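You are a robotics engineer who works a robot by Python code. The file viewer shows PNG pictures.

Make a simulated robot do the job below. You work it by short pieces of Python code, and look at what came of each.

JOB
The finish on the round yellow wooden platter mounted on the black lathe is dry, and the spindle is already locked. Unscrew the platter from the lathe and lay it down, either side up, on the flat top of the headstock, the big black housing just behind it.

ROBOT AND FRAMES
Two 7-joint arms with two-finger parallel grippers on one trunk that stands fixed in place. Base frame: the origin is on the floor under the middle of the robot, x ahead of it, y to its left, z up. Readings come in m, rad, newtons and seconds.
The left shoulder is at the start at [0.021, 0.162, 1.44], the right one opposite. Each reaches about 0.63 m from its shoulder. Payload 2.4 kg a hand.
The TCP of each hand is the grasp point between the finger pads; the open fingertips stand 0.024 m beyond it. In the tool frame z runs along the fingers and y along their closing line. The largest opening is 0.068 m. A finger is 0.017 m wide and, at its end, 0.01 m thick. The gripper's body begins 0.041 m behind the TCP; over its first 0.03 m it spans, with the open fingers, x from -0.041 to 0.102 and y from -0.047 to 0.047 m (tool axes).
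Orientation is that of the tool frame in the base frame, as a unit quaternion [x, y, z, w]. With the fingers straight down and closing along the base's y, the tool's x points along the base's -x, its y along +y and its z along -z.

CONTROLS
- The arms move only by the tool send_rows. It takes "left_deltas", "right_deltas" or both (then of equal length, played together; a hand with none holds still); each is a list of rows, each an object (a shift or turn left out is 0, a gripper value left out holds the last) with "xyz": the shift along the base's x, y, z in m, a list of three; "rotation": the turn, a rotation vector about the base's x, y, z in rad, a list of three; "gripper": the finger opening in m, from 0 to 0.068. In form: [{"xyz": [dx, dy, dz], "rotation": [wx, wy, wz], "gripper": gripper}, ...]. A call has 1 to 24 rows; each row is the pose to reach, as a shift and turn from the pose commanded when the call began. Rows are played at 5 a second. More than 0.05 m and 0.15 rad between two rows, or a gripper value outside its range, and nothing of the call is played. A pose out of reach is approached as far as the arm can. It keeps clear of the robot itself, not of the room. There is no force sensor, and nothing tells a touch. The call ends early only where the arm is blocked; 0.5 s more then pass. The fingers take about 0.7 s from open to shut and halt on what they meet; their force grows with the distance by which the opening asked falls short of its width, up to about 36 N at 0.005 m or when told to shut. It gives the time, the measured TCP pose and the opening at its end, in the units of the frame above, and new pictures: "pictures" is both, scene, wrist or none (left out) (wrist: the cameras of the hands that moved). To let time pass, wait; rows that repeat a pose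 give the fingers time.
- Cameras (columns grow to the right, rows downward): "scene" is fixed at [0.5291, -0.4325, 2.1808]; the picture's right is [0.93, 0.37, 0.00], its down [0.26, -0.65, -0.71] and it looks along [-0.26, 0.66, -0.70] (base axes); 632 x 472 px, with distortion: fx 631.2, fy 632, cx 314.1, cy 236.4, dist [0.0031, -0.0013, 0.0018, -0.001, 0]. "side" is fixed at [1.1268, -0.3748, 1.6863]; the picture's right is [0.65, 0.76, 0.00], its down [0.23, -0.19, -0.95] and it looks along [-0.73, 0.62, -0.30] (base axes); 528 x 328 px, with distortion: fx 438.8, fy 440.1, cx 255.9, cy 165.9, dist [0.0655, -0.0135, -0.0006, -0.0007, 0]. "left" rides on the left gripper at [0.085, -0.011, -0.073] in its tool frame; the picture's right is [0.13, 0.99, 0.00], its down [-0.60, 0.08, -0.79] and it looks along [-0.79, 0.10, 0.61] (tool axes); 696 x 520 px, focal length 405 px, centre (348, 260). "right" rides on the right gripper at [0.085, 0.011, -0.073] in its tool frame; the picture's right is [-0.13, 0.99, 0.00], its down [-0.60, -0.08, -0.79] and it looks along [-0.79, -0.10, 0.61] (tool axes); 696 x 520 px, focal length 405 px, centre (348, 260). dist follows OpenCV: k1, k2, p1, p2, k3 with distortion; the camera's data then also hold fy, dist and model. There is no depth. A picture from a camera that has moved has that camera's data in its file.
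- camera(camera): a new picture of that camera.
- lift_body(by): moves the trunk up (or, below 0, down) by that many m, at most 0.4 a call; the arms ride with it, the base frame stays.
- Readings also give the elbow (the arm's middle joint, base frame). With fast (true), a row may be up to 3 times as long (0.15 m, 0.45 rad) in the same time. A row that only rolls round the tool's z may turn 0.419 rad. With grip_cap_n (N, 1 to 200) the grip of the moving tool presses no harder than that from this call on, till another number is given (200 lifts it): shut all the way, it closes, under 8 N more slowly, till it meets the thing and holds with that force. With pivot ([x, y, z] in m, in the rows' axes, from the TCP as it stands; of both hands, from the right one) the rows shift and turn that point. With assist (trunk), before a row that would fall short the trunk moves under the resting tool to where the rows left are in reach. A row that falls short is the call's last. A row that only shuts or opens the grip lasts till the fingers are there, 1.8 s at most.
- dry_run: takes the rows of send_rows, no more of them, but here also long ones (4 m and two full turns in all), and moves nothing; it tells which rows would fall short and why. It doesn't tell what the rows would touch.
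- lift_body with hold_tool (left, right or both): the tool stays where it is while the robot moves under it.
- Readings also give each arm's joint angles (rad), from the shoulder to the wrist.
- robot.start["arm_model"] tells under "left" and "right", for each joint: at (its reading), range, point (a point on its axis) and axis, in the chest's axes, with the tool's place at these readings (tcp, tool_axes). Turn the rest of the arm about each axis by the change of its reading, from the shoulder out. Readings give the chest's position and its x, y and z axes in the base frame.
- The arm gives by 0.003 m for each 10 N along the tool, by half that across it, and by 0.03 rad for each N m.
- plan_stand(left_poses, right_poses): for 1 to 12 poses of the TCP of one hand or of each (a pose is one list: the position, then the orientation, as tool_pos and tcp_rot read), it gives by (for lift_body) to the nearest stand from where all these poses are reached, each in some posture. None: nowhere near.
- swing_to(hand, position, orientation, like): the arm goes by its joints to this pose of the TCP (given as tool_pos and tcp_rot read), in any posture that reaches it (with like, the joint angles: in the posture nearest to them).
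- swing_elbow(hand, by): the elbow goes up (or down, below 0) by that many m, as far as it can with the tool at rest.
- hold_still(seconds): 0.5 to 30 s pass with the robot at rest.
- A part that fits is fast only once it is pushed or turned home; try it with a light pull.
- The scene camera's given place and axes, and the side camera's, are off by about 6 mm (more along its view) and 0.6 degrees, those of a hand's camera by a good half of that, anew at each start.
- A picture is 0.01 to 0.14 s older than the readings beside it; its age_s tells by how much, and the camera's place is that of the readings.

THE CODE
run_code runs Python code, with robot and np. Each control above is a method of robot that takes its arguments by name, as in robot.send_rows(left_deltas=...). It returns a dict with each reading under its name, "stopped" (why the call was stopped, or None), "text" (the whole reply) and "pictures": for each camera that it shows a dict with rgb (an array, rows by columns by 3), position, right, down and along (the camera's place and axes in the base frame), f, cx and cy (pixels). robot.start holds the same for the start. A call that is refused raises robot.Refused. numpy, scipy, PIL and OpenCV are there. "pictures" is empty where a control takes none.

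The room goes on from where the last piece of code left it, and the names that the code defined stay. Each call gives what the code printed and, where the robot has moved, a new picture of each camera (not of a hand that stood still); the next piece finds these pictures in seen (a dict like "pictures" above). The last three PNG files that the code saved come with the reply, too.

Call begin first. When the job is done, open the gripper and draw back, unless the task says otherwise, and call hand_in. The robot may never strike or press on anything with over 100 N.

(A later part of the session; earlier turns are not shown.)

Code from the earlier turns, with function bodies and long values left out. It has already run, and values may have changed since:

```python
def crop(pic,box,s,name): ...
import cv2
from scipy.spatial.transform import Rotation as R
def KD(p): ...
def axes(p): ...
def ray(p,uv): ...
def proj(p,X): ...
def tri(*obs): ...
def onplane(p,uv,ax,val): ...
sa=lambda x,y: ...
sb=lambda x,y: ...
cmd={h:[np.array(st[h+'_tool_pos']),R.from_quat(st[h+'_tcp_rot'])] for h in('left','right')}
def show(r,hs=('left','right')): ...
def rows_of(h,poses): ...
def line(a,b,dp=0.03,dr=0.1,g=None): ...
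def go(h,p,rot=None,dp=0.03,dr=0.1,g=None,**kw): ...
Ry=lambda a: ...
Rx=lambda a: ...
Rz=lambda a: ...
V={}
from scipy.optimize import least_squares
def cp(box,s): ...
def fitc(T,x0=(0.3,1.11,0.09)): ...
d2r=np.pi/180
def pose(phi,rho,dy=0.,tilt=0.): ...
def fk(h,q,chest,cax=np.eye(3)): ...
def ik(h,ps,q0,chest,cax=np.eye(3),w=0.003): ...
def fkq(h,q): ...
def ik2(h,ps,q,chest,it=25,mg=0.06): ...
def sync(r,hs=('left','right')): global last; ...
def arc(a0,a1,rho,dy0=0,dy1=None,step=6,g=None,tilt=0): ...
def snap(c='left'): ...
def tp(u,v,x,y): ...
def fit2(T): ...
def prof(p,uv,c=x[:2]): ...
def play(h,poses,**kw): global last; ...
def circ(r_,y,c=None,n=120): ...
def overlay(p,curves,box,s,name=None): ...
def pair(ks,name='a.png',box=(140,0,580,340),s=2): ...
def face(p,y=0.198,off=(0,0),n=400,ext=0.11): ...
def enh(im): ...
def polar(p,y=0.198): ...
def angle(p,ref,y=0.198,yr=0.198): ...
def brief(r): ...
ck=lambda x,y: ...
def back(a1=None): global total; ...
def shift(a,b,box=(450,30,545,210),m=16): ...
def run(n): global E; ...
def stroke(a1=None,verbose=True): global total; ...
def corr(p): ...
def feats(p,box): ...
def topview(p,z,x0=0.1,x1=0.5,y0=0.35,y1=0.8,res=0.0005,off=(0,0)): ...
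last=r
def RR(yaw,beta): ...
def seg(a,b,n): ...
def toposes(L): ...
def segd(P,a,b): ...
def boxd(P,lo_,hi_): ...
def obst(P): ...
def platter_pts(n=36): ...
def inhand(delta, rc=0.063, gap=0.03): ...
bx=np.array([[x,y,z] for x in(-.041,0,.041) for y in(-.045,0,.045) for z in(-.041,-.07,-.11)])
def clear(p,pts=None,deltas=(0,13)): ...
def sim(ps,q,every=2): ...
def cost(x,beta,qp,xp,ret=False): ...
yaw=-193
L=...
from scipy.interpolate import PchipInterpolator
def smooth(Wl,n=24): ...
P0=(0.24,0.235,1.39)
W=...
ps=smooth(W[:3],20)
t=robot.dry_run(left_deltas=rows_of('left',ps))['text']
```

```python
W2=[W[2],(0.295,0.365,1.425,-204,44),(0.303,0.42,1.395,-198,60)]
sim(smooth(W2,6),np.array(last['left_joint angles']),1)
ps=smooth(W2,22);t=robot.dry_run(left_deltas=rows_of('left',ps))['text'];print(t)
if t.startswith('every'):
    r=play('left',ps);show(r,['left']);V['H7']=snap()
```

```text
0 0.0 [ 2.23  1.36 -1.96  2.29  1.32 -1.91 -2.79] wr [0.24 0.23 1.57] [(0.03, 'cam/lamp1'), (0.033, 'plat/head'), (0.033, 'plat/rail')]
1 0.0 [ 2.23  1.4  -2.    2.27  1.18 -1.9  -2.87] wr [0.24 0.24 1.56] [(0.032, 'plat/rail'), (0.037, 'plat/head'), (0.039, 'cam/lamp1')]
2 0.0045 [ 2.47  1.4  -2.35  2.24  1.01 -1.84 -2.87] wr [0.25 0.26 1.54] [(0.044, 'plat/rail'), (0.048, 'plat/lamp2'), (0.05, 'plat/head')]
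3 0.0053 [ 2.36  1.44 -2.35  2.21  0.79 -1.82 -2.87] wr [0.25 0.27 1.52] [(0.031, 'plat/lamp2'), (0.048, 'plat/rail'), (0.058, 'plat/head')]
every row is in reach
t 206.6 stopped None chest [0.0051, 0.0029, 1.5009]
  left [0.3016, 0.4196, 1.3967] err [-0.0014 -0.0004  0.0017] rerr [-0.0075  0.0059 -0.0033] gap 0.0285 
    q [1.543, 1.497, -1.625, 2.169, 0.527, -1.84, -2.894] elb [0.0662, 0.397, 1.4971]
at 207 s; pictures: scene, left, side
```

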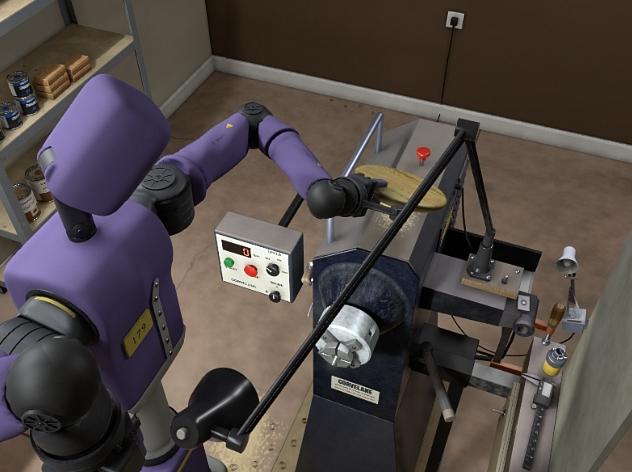

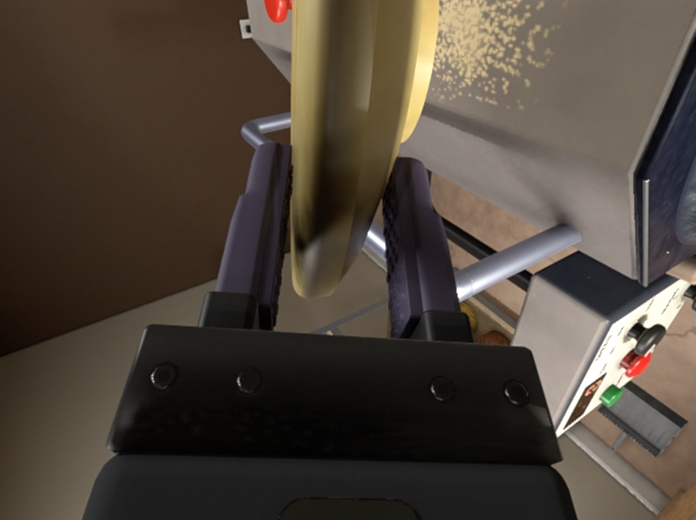

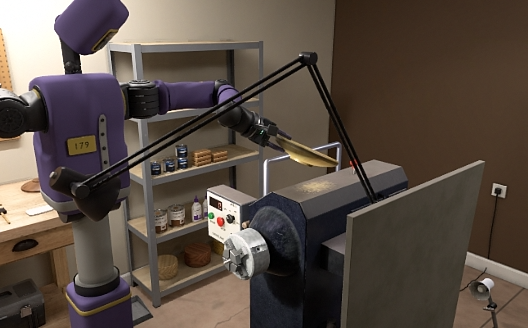

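```python
V['S7'],V['D7']=seen['scene'],seen['side']
crop(V['H7'],(240,0,480,320),4,'a.png')
crop(V['D7'],(220,90,400,230),7,'b.png')
crop(V['S7'],(300,130,480,290),7,'c.png')
```

```text
at 207 s; pictures: a.png, b.png, c.png
```

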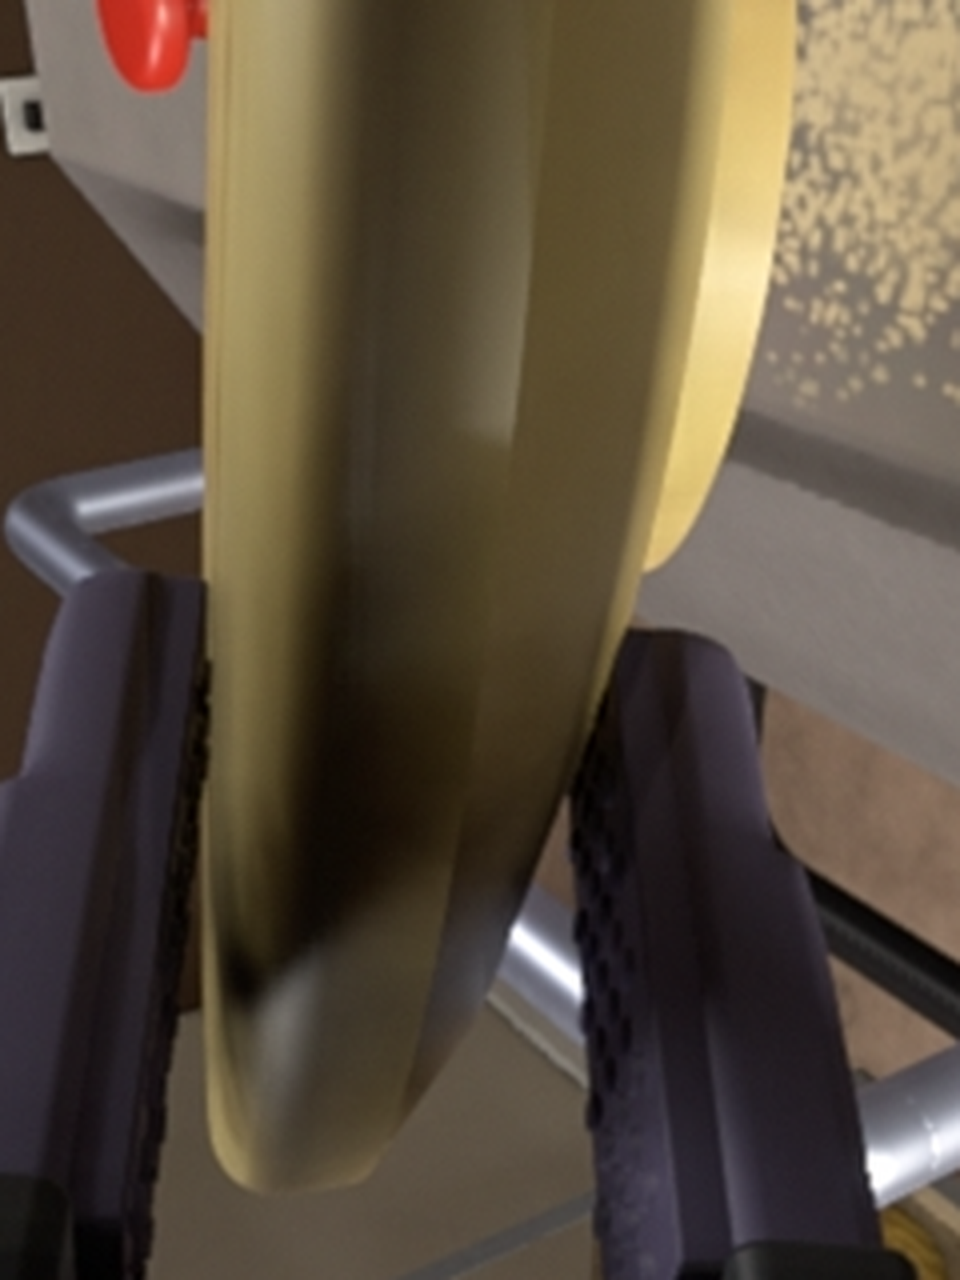

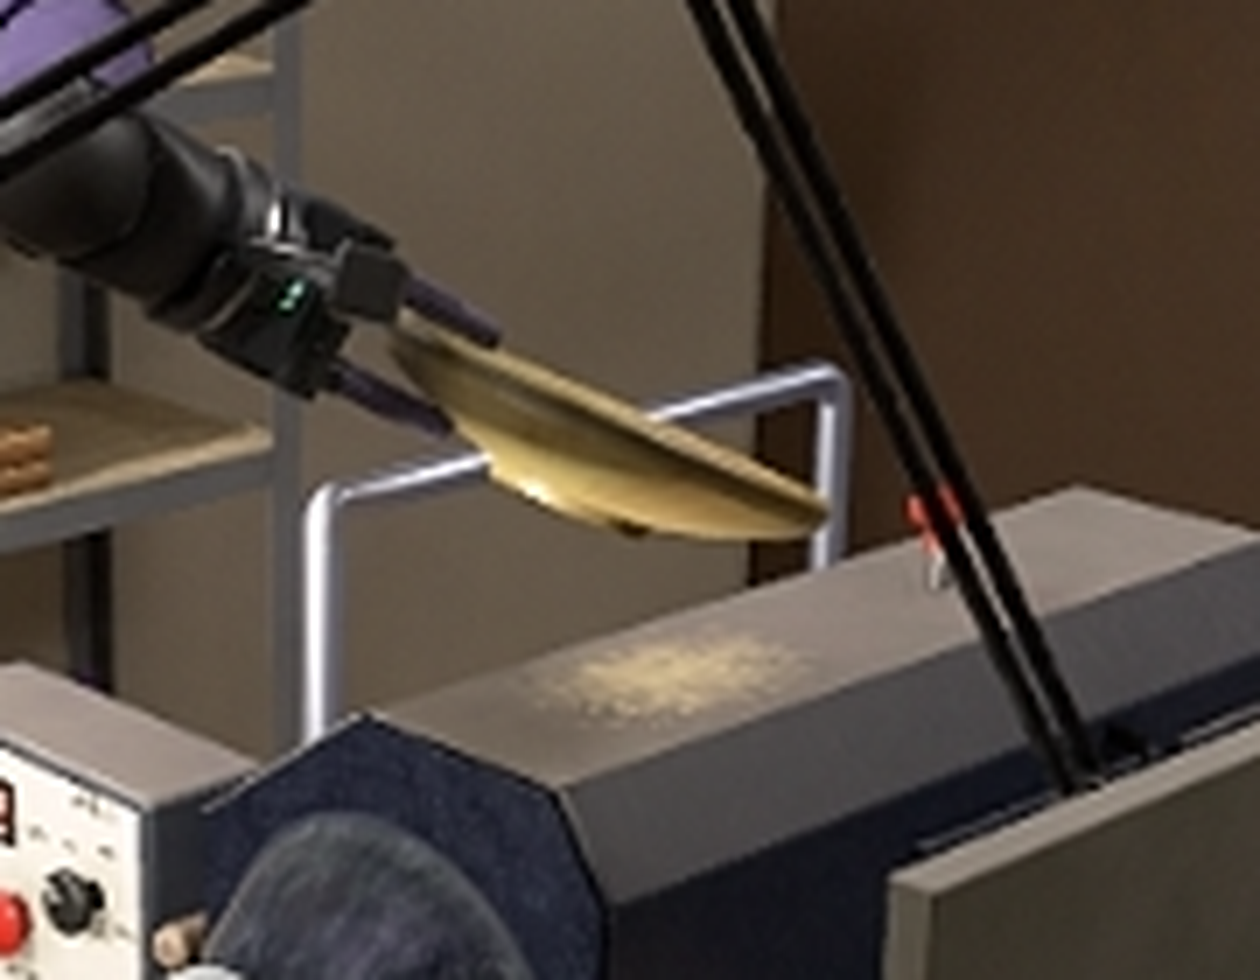

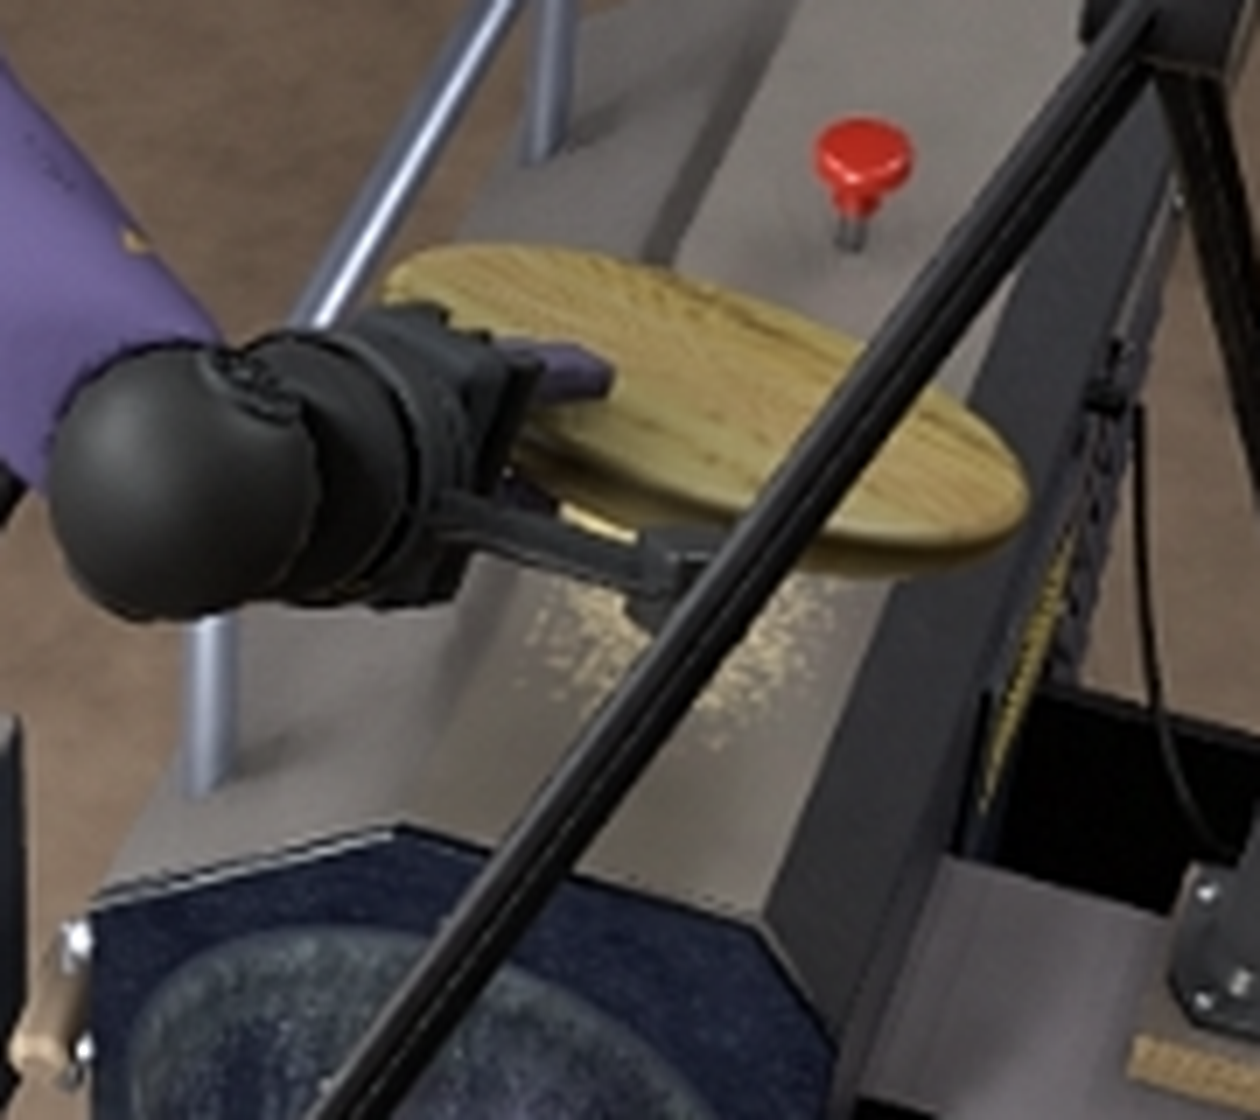

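```python
ca=cp((240,0),4);cb_=cp((220,90),7);cc=cp((300,130),7)
Hc=corr(V['H7'])
print('corner L',tri((Hc,(632,172)),(corr(V['L1']),(535,243))),tri((Hc,(632,172)),(corr(V['H4']),(620,121))))
K2=np.array([[0.274,0.414,1.245],[0.383,0.414,1.245]])
oS=np.array([cc(400,825),cc(760,925)])-proj(V['S7'],K2);oD=np.array([cb_(362,714),cb_(558,792)])-proj(V['D7'],K2);print(oS,oD)
oS=oS.mean(0);oD=oD.mean(0)
def tool(r): return np.array(r['left_tool_pos']),R.from_quat(r['left_tcp_rot'])
def world(x,P,tl): return tl[1].apply(R.from_rotvec([x[3],0,x[4]]).apply(P)+x[:3])+tl[0]
def ring(r_,h,n=240):
    t=np.linspace(0,2*np.pi,n,endpoint=False);return np.c_[r_*np.cos(t),np.full(n,h),r_*np.sin(t)]
def pd(uv,pts):
    cnt=uv.astype('f4').reshape(-1,1,2);return [cv2.pointPolygonTest(cnt,(float(a),float(b)),True) for a,b in pts]
PP=platter_pts(90)
def hull(p,x,tl,off=0): return cv2.convexHull((proj(p,world(x,PP,tl))+off).astype('f4'))[:,0]
def fitpose(tl,H,crease,foot,silH,S=None,silS=(),D=None,silD=(),x0=(0,-0.025,0.087,0.15,0)):
    def res(x):
        o=pd(proj(H,world(x,ring(.094,.015),tl)),crease)+pd(proj(H,world(x,ring(.033,.047),tl)),foot)+pd(hull(H,x,tl),silH)
        o=[v/2 for v in o]
        if len(silS):o+=pd(hull(S,x,tl,oS),silS)
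        if len(silD):o+=pd(hull(D,x,tl,oD),silD)
        return o
    s=least_squares(res,x0,x_scale=[.01,.01,.01,.1,.1],diff_step=None,jac=lambda x:np.array([(np.array(res(x+d))-res(x-d))/(2*d.sum()) for d in np.diag([2e-4]*3+[2e-3]*2)]).T);return s.x,s.fun
tl=tool(last)
x,f=fitpose(tl,Hc,[ca(*u) for u in[(550,20),(530,260),(510,500),(470,800),(440,940),(405,1110)]],[ca(*u) for u in[(795,20),(775,260),(735,440),(690,540)]],
  [ca(*u) for u in[(280,1192),(207,100),(203,400),(202,1000),(215,1150),(360,1183)]],
  V['S7'],[cc(*u) for u in[(385,285),(470,243),(650,265),(800,312),(960,405),(1031,492),(990,553),(880,578)]],
  V['D7'],[cb_(*u) for u in[(828,515),(750,465),(600,392),(750,541),(550,510),(388,350)]])
print(x,x[3:]/d2r,f.round(1));xin=x
print('foot centre',world(x,[0,.047,0],tl),'axis',world(x,[0,1,0],tl)-world(x,[0,0,0],tl))
```

```text
corner L (array([0.2802, 0.4163, 1.2419]), [0.002, 0.002]) (array([0.2798, 0.4174, 1.2413]), [0.0013, 0.0013])
[[  5.3532 -10.3378]
 [  5.0412 -10.8426]] [[-1.7753 -1.3433]
 [-1.6904 -1.4427]]
[ 0.0043 -0.0188  0.0884  0.0793 -0.0085] [ 4.5429 -0.4892] [ 0.1  0.1 -0.4 -0.3  0.5 -0.2 -0.7 -0.   0.2  1.   0.5 -0.3 -0.4  0.2  0.1 -0.1 -0.   0.3  0.5  0.1  0.7  0.   1.1 -0.   1.7  0.3 -0.3  1.5  0.4
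 -0.7]
foot centre [0.3261 0.4801 1.3257] axis [-0.1314 -0.4177 -0.899 ]
at 207 s; pictures: none, as the robot has not moved
```

```python
def place(fc,yaw,beta,x=None):
    x=xin if x is None else x
    Rr=RR(yaw,beta);p=np.array(fc)-(world(x,[0,.047,0],(np.zeros(3),Rr)));return (*p,yaw,beta)
def clear(p,pts=None,deltas=None):
    out={}
    groups=[('plat',world(xin,platter_pts(),(np.zeros(3),R.identity())),0),('body',bx,0),('cam',np.array([[0.09,-0.011,-0.078],[0.06,0,-0.1]]),0.025),('wrist',np.array([[0,0,-.166]]),0.045)]
    G=[(n,p[1].apply(P)+p[0],r_) for n,P,r_ in groups]
    if pts is not None:G.append(('fore',np.linspace(pts[3],pts[5],6),0.048))
    for n,P,r_ in G:
        for k,v in obst(P).items():out[n+'/'+k]=v.min()-r_
    return sorted([(round(float(v),3),k) for k,v in out.items()])[:4]
W3=[W2[-1],place((0.329,0.505,1.30),-193,76),place((0.329,0.515,1.27),-191,84)]
print(np.array(W3))
sim(smooth(W3,6)+toposes([place((0.329,0.515,1.244),-191,84)]),np.array(last['left_joint angles']),1)
ps=smooth(W3,22);t=robot.dry_run(left_deltas=rows_of('left',ps+toposes([place((0.329,0.515,1.24),-191,84)])))['text'];print(t)
if t.startswith('every'):
    r=play('left',ps);show(r,['left']);V['H8']=snap();V['D8']=snap('side');V['S8']=snap('scene')
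    tl=tool(r)
    top=np.vstack([np.linspace([.274,.414,1.245],[.383,.414,1.245],30),np.linspace([.274,.414,1.245],[.274,.9,1.245],90),np.linspace([.383,.414,1.245],[.383,.9,1.245],90)])
    cs=[(world(xin,ring(.094,.015),tl),(0,160,0)),(world(xin,ring(.033,.047),tl),(255,0,255)),(world(xin,ring(.0954,.007),tl),(255,0,0)),(top,(0,255,255))]
    overlay(corr(V['H8']),cs,(230,0,696,340),3,'a.png');crop(V['D8'],(220,110,400,250),7,'b.png')
```

```text
[[   0.303     0.42      1.395  -198.       60.    ]
 [   0.3059    0.4256    1.3495 -193.       76.    ]
 [   0.3075    0.4288    1.3075 -191.       84.    ]]
0 0.0 [ 1.51  1.48 -1.66  2.14  0.47 -1.84 -2.86] wr [0.26 0.28 1.47] [(0.029, 'plat/lamp2'), (0.047, 'plat/rail'), (0.065, 'plat/head'), (0.068, 'plat/chuck')]
1 0.0 [ 1.45  1.43 -1.71  2.12  0.35 -1.87 -2.77] wr [0.26 0.27 1.44] [(0.031, 'plat/lamp2'), (0.042, 'plat/rail'), (0.061, 'plat/head'), (0.065, 'plat/chuck')]
2 0.0001 [ 1.67  1.33 -2.12  2.04  0.29 -1.9  -2.57] wr [0.27 0.27 1.4 ] [(0.034, 'plat/lamp2'), (0.034, 'plat/rail'), (0.053, 'plat/head'), (0.058, 'plat/chuck')]
3 0.0 [ 1.77  1.16 -2.44  1.94  0.35 -1.9  -2.33] wr [0.27 0.27 1.36] [(0.025, 'plat/rail'), (0.036, 'plat/lamp2'), (0.041, 'plat/head'), (0.048, 'plat/chuck')]
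4 0.0024 [ 1.66  1.09 -2.44  1.85  0.34 -1.9  -2.24] wr [0.28 0.27 1.34] [(0.022, 'plat/rail'), (0.029, 'plat/head'), (0.037, 'plat/lamp2'), (0.038, 'plat/chuck')]
5 0.0026 [ 1.62  1.06 -2.44  1.81  0.35 -1.9  -2.21] wr [0.28 0.27 1.33] [(0.021, 'plat/rail'), (0.024, 'plat/head'), (0.034, 'plat/chuck'), (0.035, 'body/head')]
6 0.0 [ 1.51  0.99 -2.43  1.72  0.37 -1.88 -2.13] wr [0.28 0.27 1.3 ] [(-0.002, 'plat/head'), (0.013, 'plat/chuck'), (0.026, 'body/head'), (0.029, 'plat/rail')]
every row is in reach
t 212.0 stopped None chest [0.0056, 0.0011, 1.5025]
  left [0.3055, 0.4291, 1.3086] err [-0.002   0.0003  0.0011] rerr [-0.005  -0.0026 -0.0022] gap 0.0285 
    q [1.25, 1.182, -1.929, 1.84, 0.106, -1.983, -2.421] elb [0.126, 0.3738, 1.46]
at 212 s; pictures: scene, left, side, a.png, b.png
```

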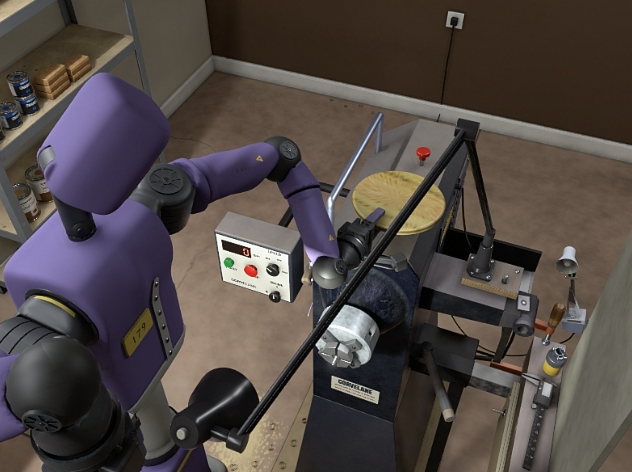

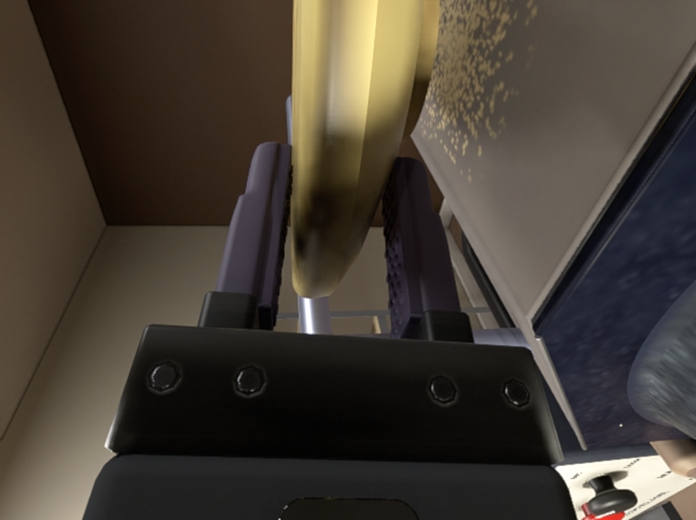

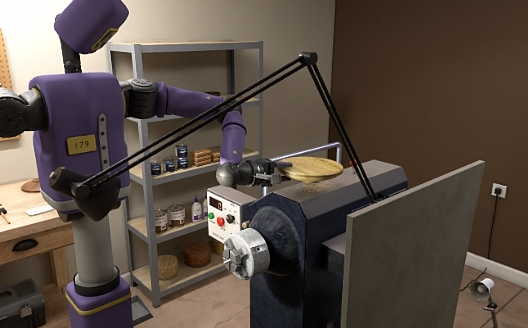

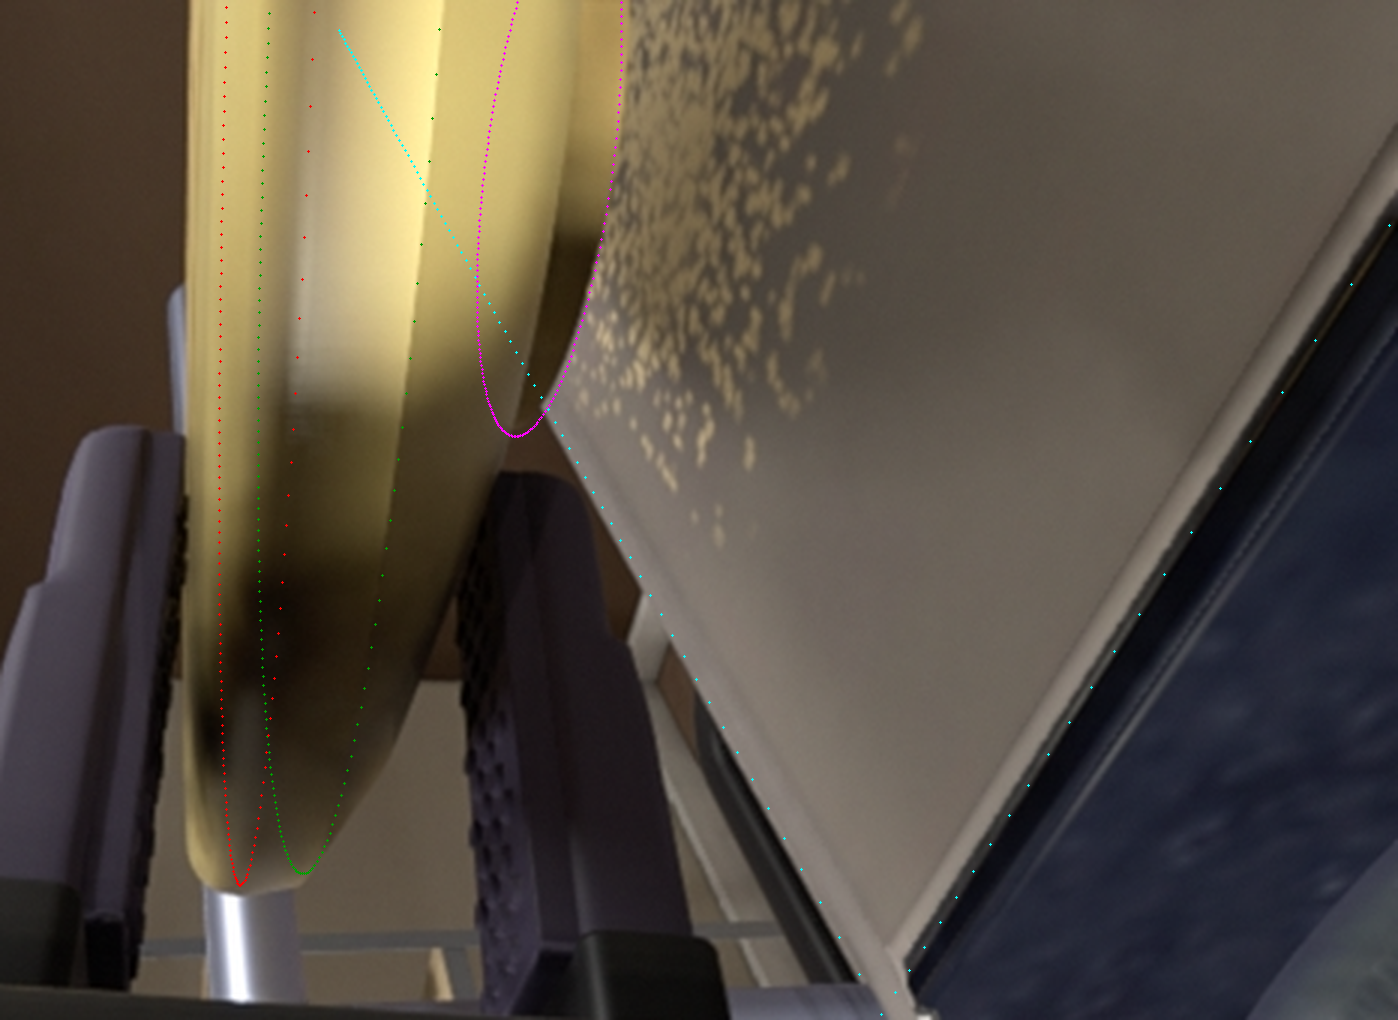

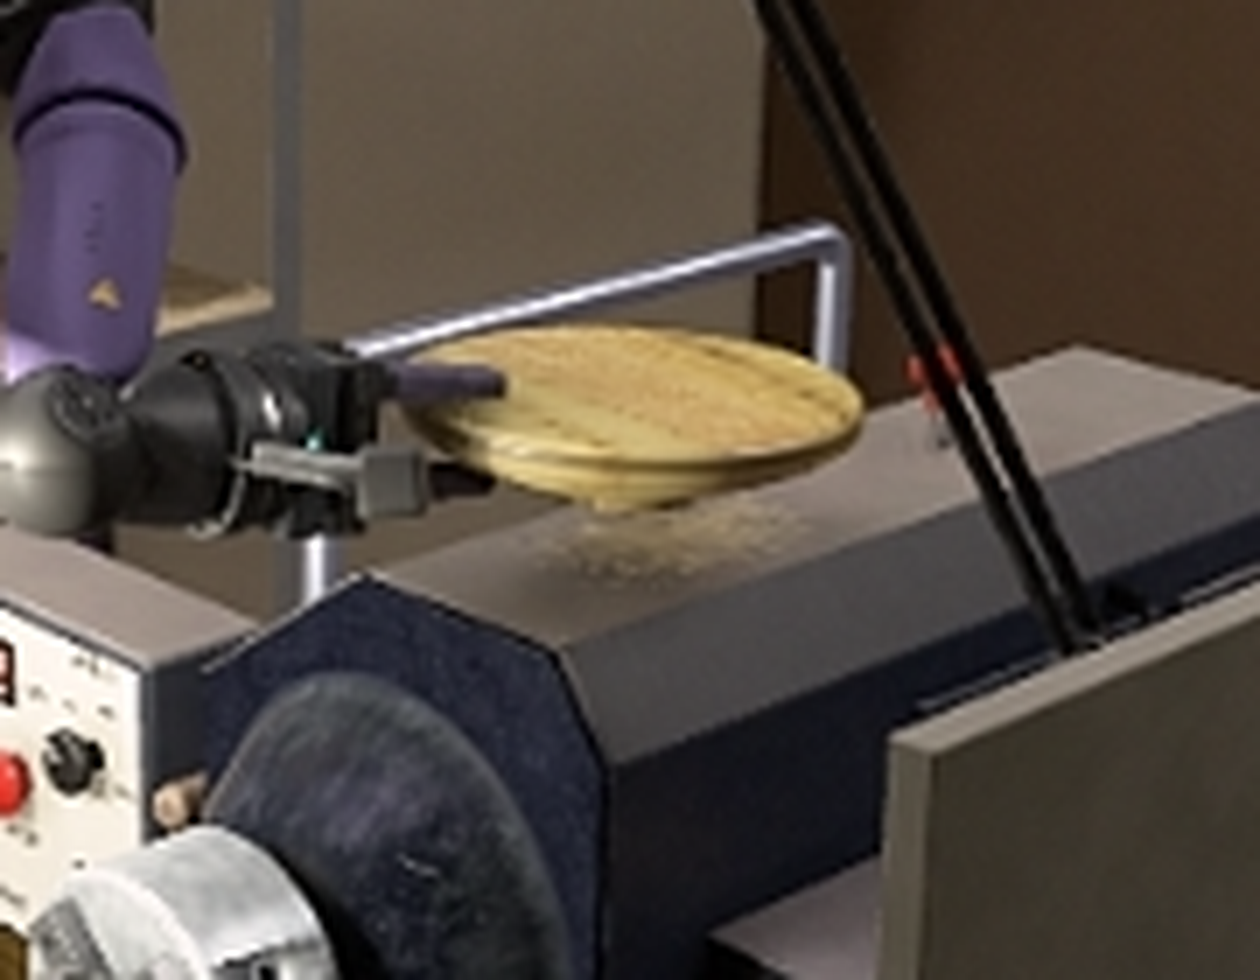

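```python
def edge(p):
    # column of the rim's crease and face edge near the picture's top (show tilt of platter in the hand)
    g=p['rgb'][20:40].astype(float).mean(0).mean(1);d=np.abs(np.diff(cv2.GaussianBlur(g[None],(0,0),0.8)[0]))
    def pk(a,b):
        i=a+d[a:b].argmax();return round(i+0.5*(d[i-1]-d[i+1])/(d[i-1]-2*d[i]+d[i+1]),1)
    return pk(270,305),pk(360,392)
FC=lambda z:place((0.330,0.515,z),-191,84)
print(edge(V['H8']))
cur=W3[-1];Z=[]
for z,n in((1.254,10),(1.250,4),(1.247,4),(1.2445,4)):
    r=play('left',smooth([cur,FC(z)],n));cur=FC(z);p=snap();Z.append(p)
    print(z,r['ok'],'foot',world(xin,[0,.047,0],tool(r)),'err',np.array(r['left_tool_pos'])-cmd['left'][0],r['left_finger_gap'],r['chest position'],edge(p),r['left_joint angles'])
    if not r['ok'] or edge(p)[0]<edge(V['H8'])[0]-2.5:break
pair(Z,'a.png',(280,0,500,340),2)
crop(snap('side'),(220,110,400,250),7,'b.png')
```

```text
(np.float64(291.8), np.float64(374.4))
1.254 True foot [0.3281 0.5153 1.2554] err [-0.0021  0.0004  0.0014] 0.0285 [0.0058, 0.001, 1.5025] (np.float64(291.9), np.float64(374.4)) [1.204, 1.141, -1.934, 1.777, 0.106, -1.962, -2.375]
1.25 True foot [0.3285 0.5151 1.2518] err [-0.0015  0.0001  0.0018] 0.0285 [0.0057, 0.0011, 1.5025] (np.float64(291.9), np.float64(374.4)) [1.192, 1.129, -1.934, 1.759, 0.108, -1.957, -2.363]
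1.247 True foot [0.3286 0.5158 1.2476] err [-0.0016  0.0009  0.0006] 0.0285 [0.0057, 0.0011, 1.5025] (np.float64(291.9), np.float64(374.4)) [1.183, 1.124, -1.934, 1.751, 0.11, -1.953, -2.356]
1.2445 True foot [0.3282 0.5154 1.2469] err [-0.002   0.0005  0.0024] 0.0285 [0.0058, 0.001, 1.5025] (np.float64(291.9), np.float64(374.4)) [1.176, 1.121, -1.936, 1.745, 0.108, -1.953, -2.349]
at 217 s; pictures: scene, left, side, a.png, b.png
```

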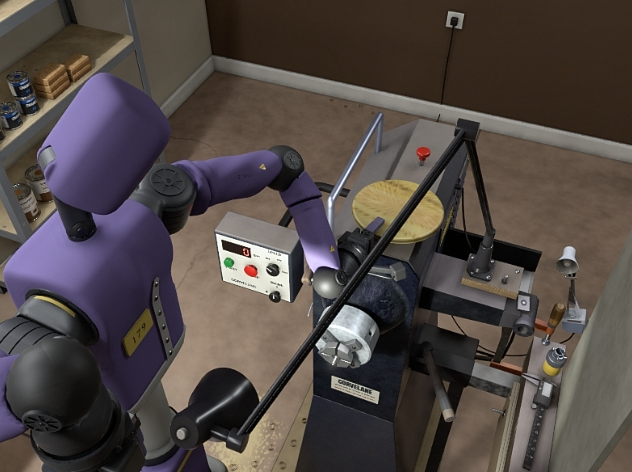

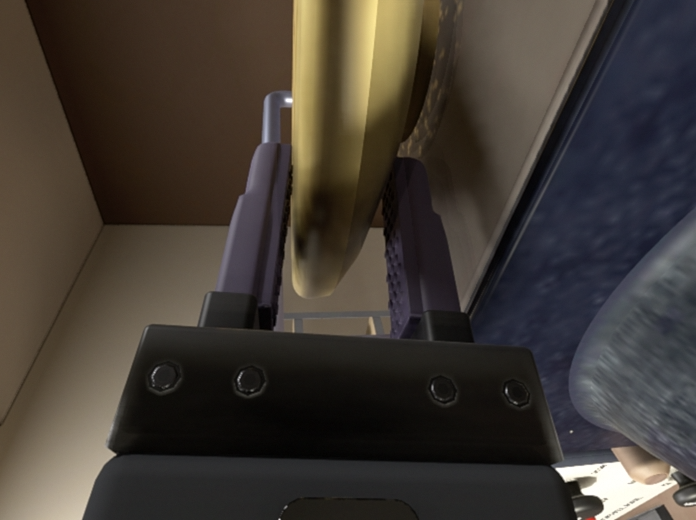

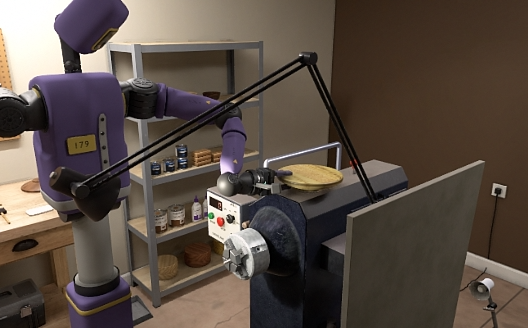

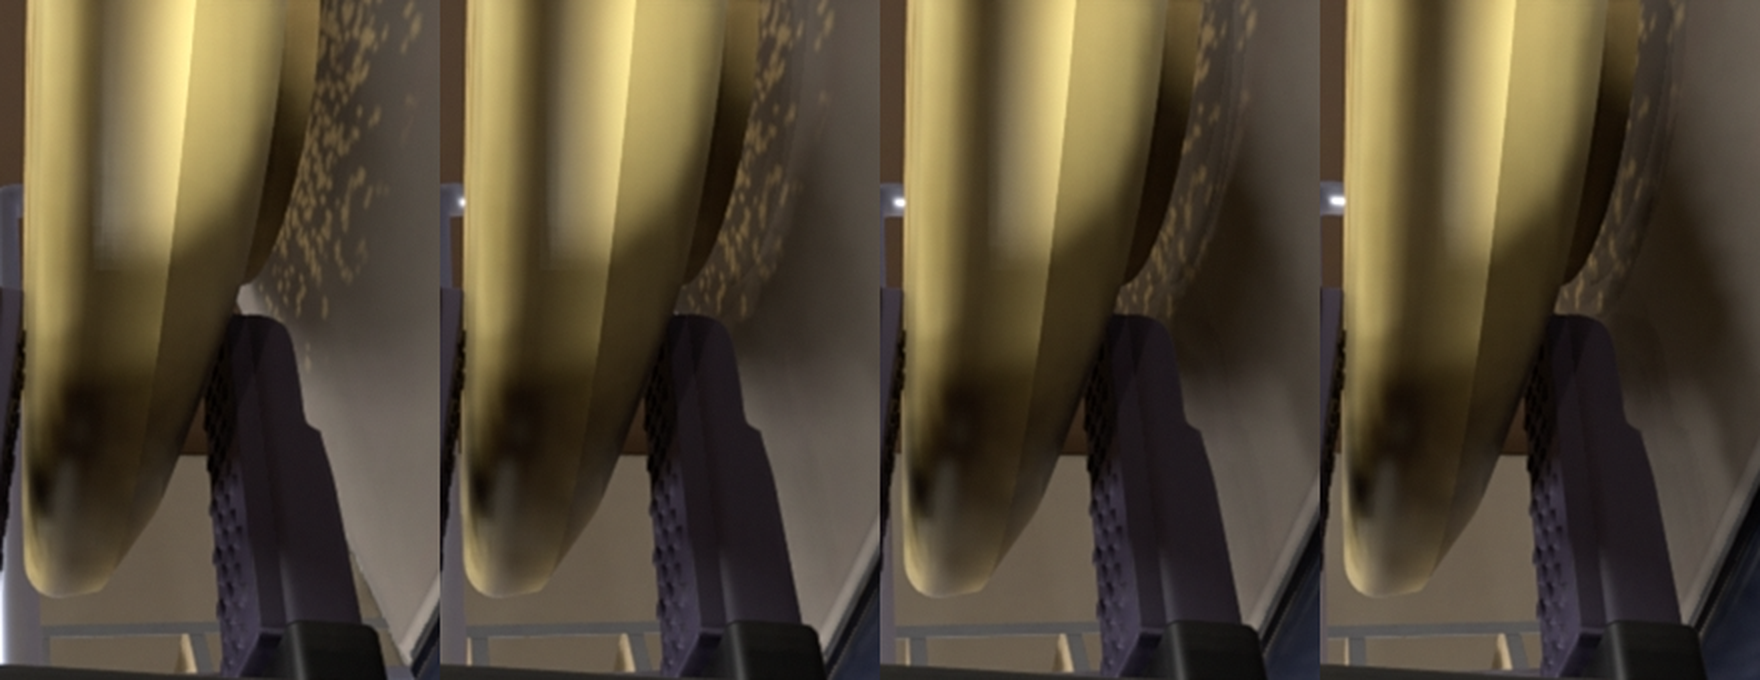

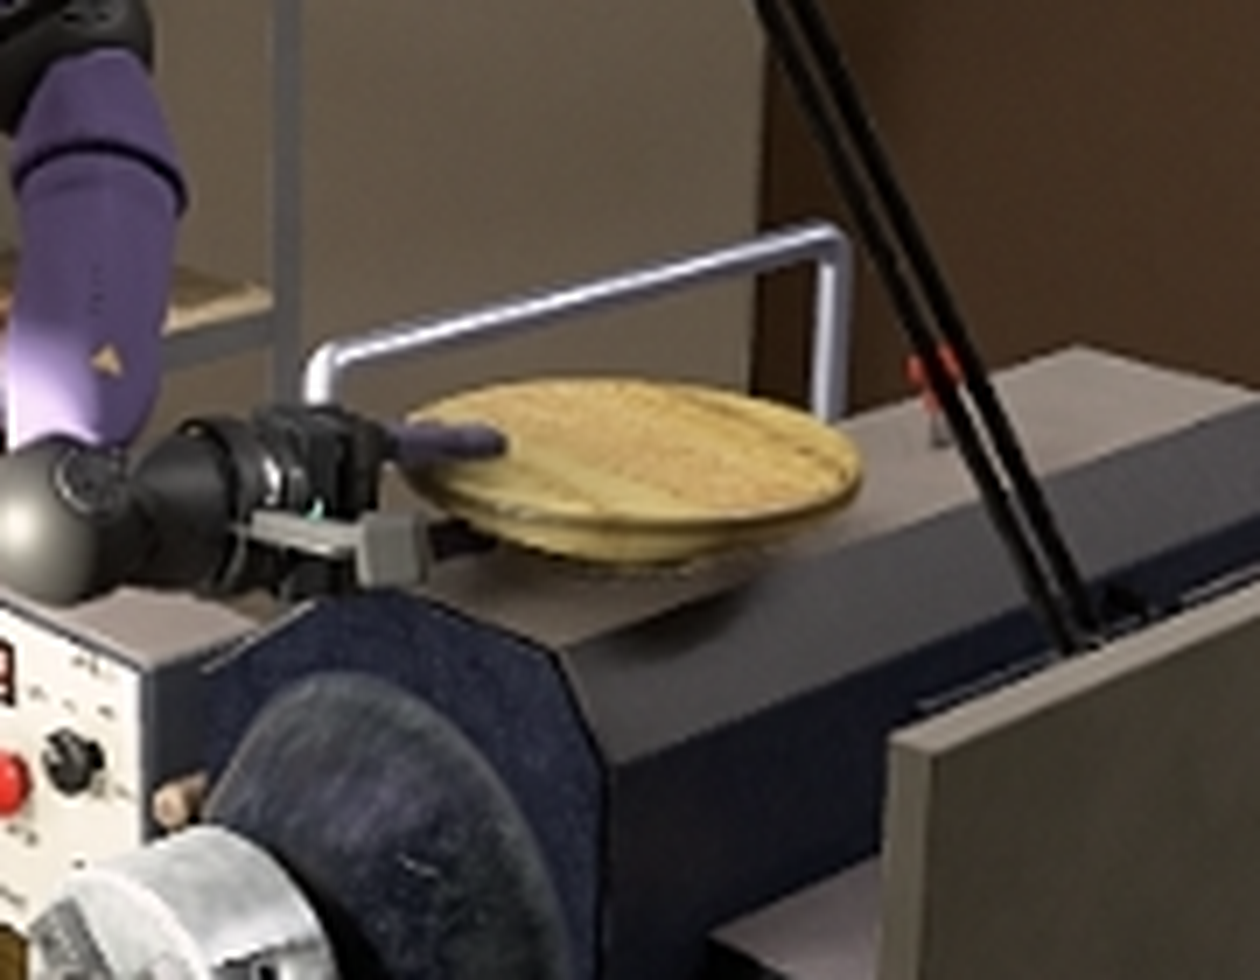

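```python
Z=[];e0=edge(V['H8'])
for z in(1.243,1.2415,1.240,1.2385):
    r=play('left',smooth([cur,FC(z)],3));cur=FC(z);p=snap();Z.append(p)
    print(z,r['ok'],'foot',world(xin,[0,.047,0],tool(r)),'err',np.array(r['left_tool_pos'])-cmd['left'][0],r['left_finger_gap'],r['chest position'],r['left_tcp_rot'],edge(p))
    if not r['ok'] or edge(p)[0]<e0[0]-1.0:break
pair(Z,'a.png',(370,0,490,200),3.5)
```

```text
1.243 True foot [0.3282 0.5155 1.244 ] err [-0.002   0.0006  0.001 ] 0.0285 [0.0057, 0.0011, 1.5025] [0.74, -0.07, 0.066, -0.666] (np.float64(291.9), np.float64(374.4))
1.2415 True foot [0.3281 0.5159 1.2427] err [-0.0019  0.0009  0.0012] 0.0285 [0.0057, 0.001, 1.5025] [0.74, -0.07, 0.065, -0.666] (np.float64(291.9), np.float64(374.4))
1.24 True foot [0.3291 0.5151 1.2427] err [-0.0011  0.0001  0.0025] 0.0285 [0.0057, 0.001, 1.5026] [0.739, -0.07, 0.066, -0.667] (np.float64(291.9), np.float64(374.3))
1.2385 True foot [0.3281 0.5155 1.2411] err [-0.0025  0.0002  0.0016] 0.0285 [0.0047, 0.0016, 1.5028] [0.736, -0.07, 0.068, -0.67] (np.float64(290.8), np.float64(374.9))
at 221 s; pictures: scene, left, side, a.png
```

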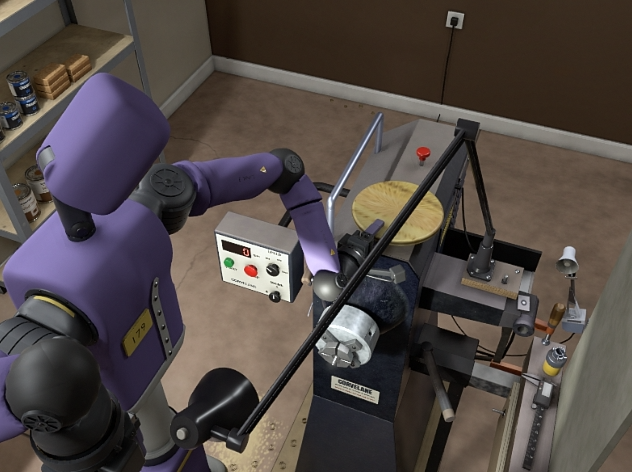

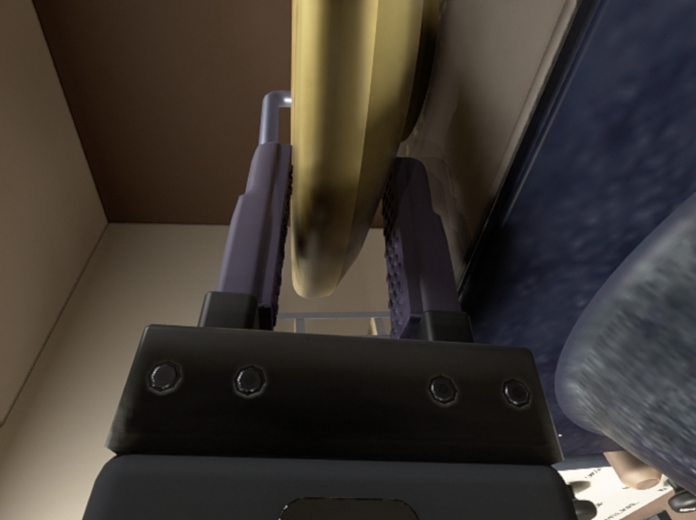

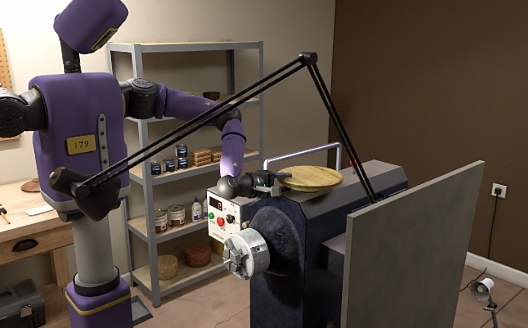

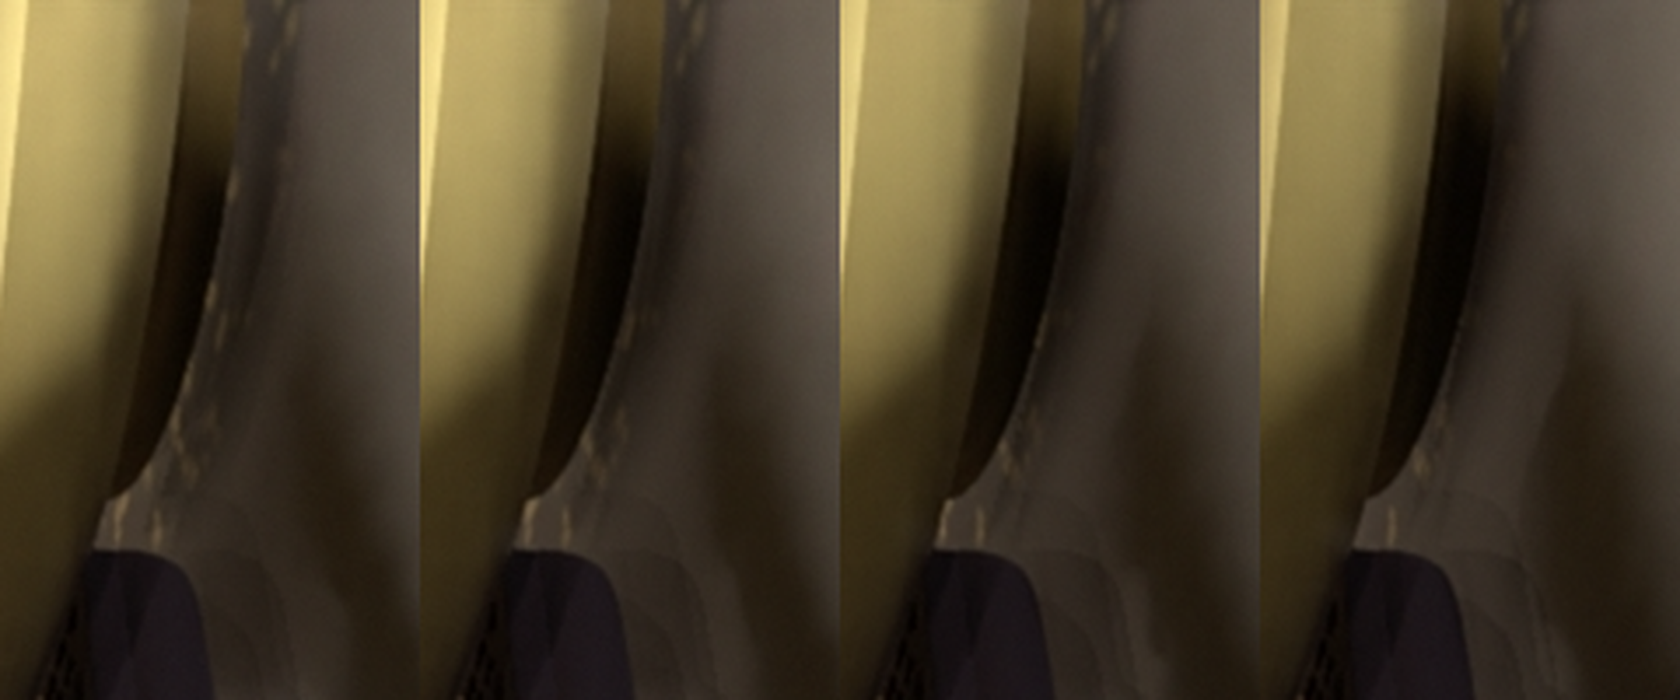

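```python
p0,R_=cmd['left'][0].copy(),cmd['left'][1]
up=np.array([0,0,1.])
ps=[(p0,R_,0.024),(p0,R_,0.024),(p0+up*0.0003,R_,0.028),(p0+up*0.0005,R_,0.028),(p0+up*0.001,R_,0.032),(p0+up*0.001,R_,0.032),(p0+up*0.0025,R_,0.038),(p0+up*0.003,R_,0.038),(p0+up*0.003,R_,0.038)]
r=play('left',ps);show(r,['left'])
r=robot.hold_still(seconds=1.0)
V['H9']=snap();pair([Z[-1],'H9'],'a.png',(200,0,520,345),2.5);crop(snap('side'),(220,110,400,250),7,'b.png')
zt=R_.apply([0,0,1]);p1=cmd['left'][0].copy()
out=[(p1-zt*s,R_) for s in np.linspace(0,0.055,12)[1:]]
print(robot.dry_run(left_deltas=rows_of('left',out))['text'])
```

```text
t 223.3 stopped None chest [0.0056, 0.0003, 1.5031]
  left [0.3086, 0.4292, 1.2802] err [0.0001 0.0004 0.0012] rerr [-0.0005 -0.0002 -0.0023] gap 0.0379 
    q [1.166, 1.108, -1.934, 1.721, 0.112, -1.939, -2.346] elb [0.1359, 0.3664, 1.4431]
every row is in reach
at 224 s; pictures: scene, left, side, a.png, b.png
```

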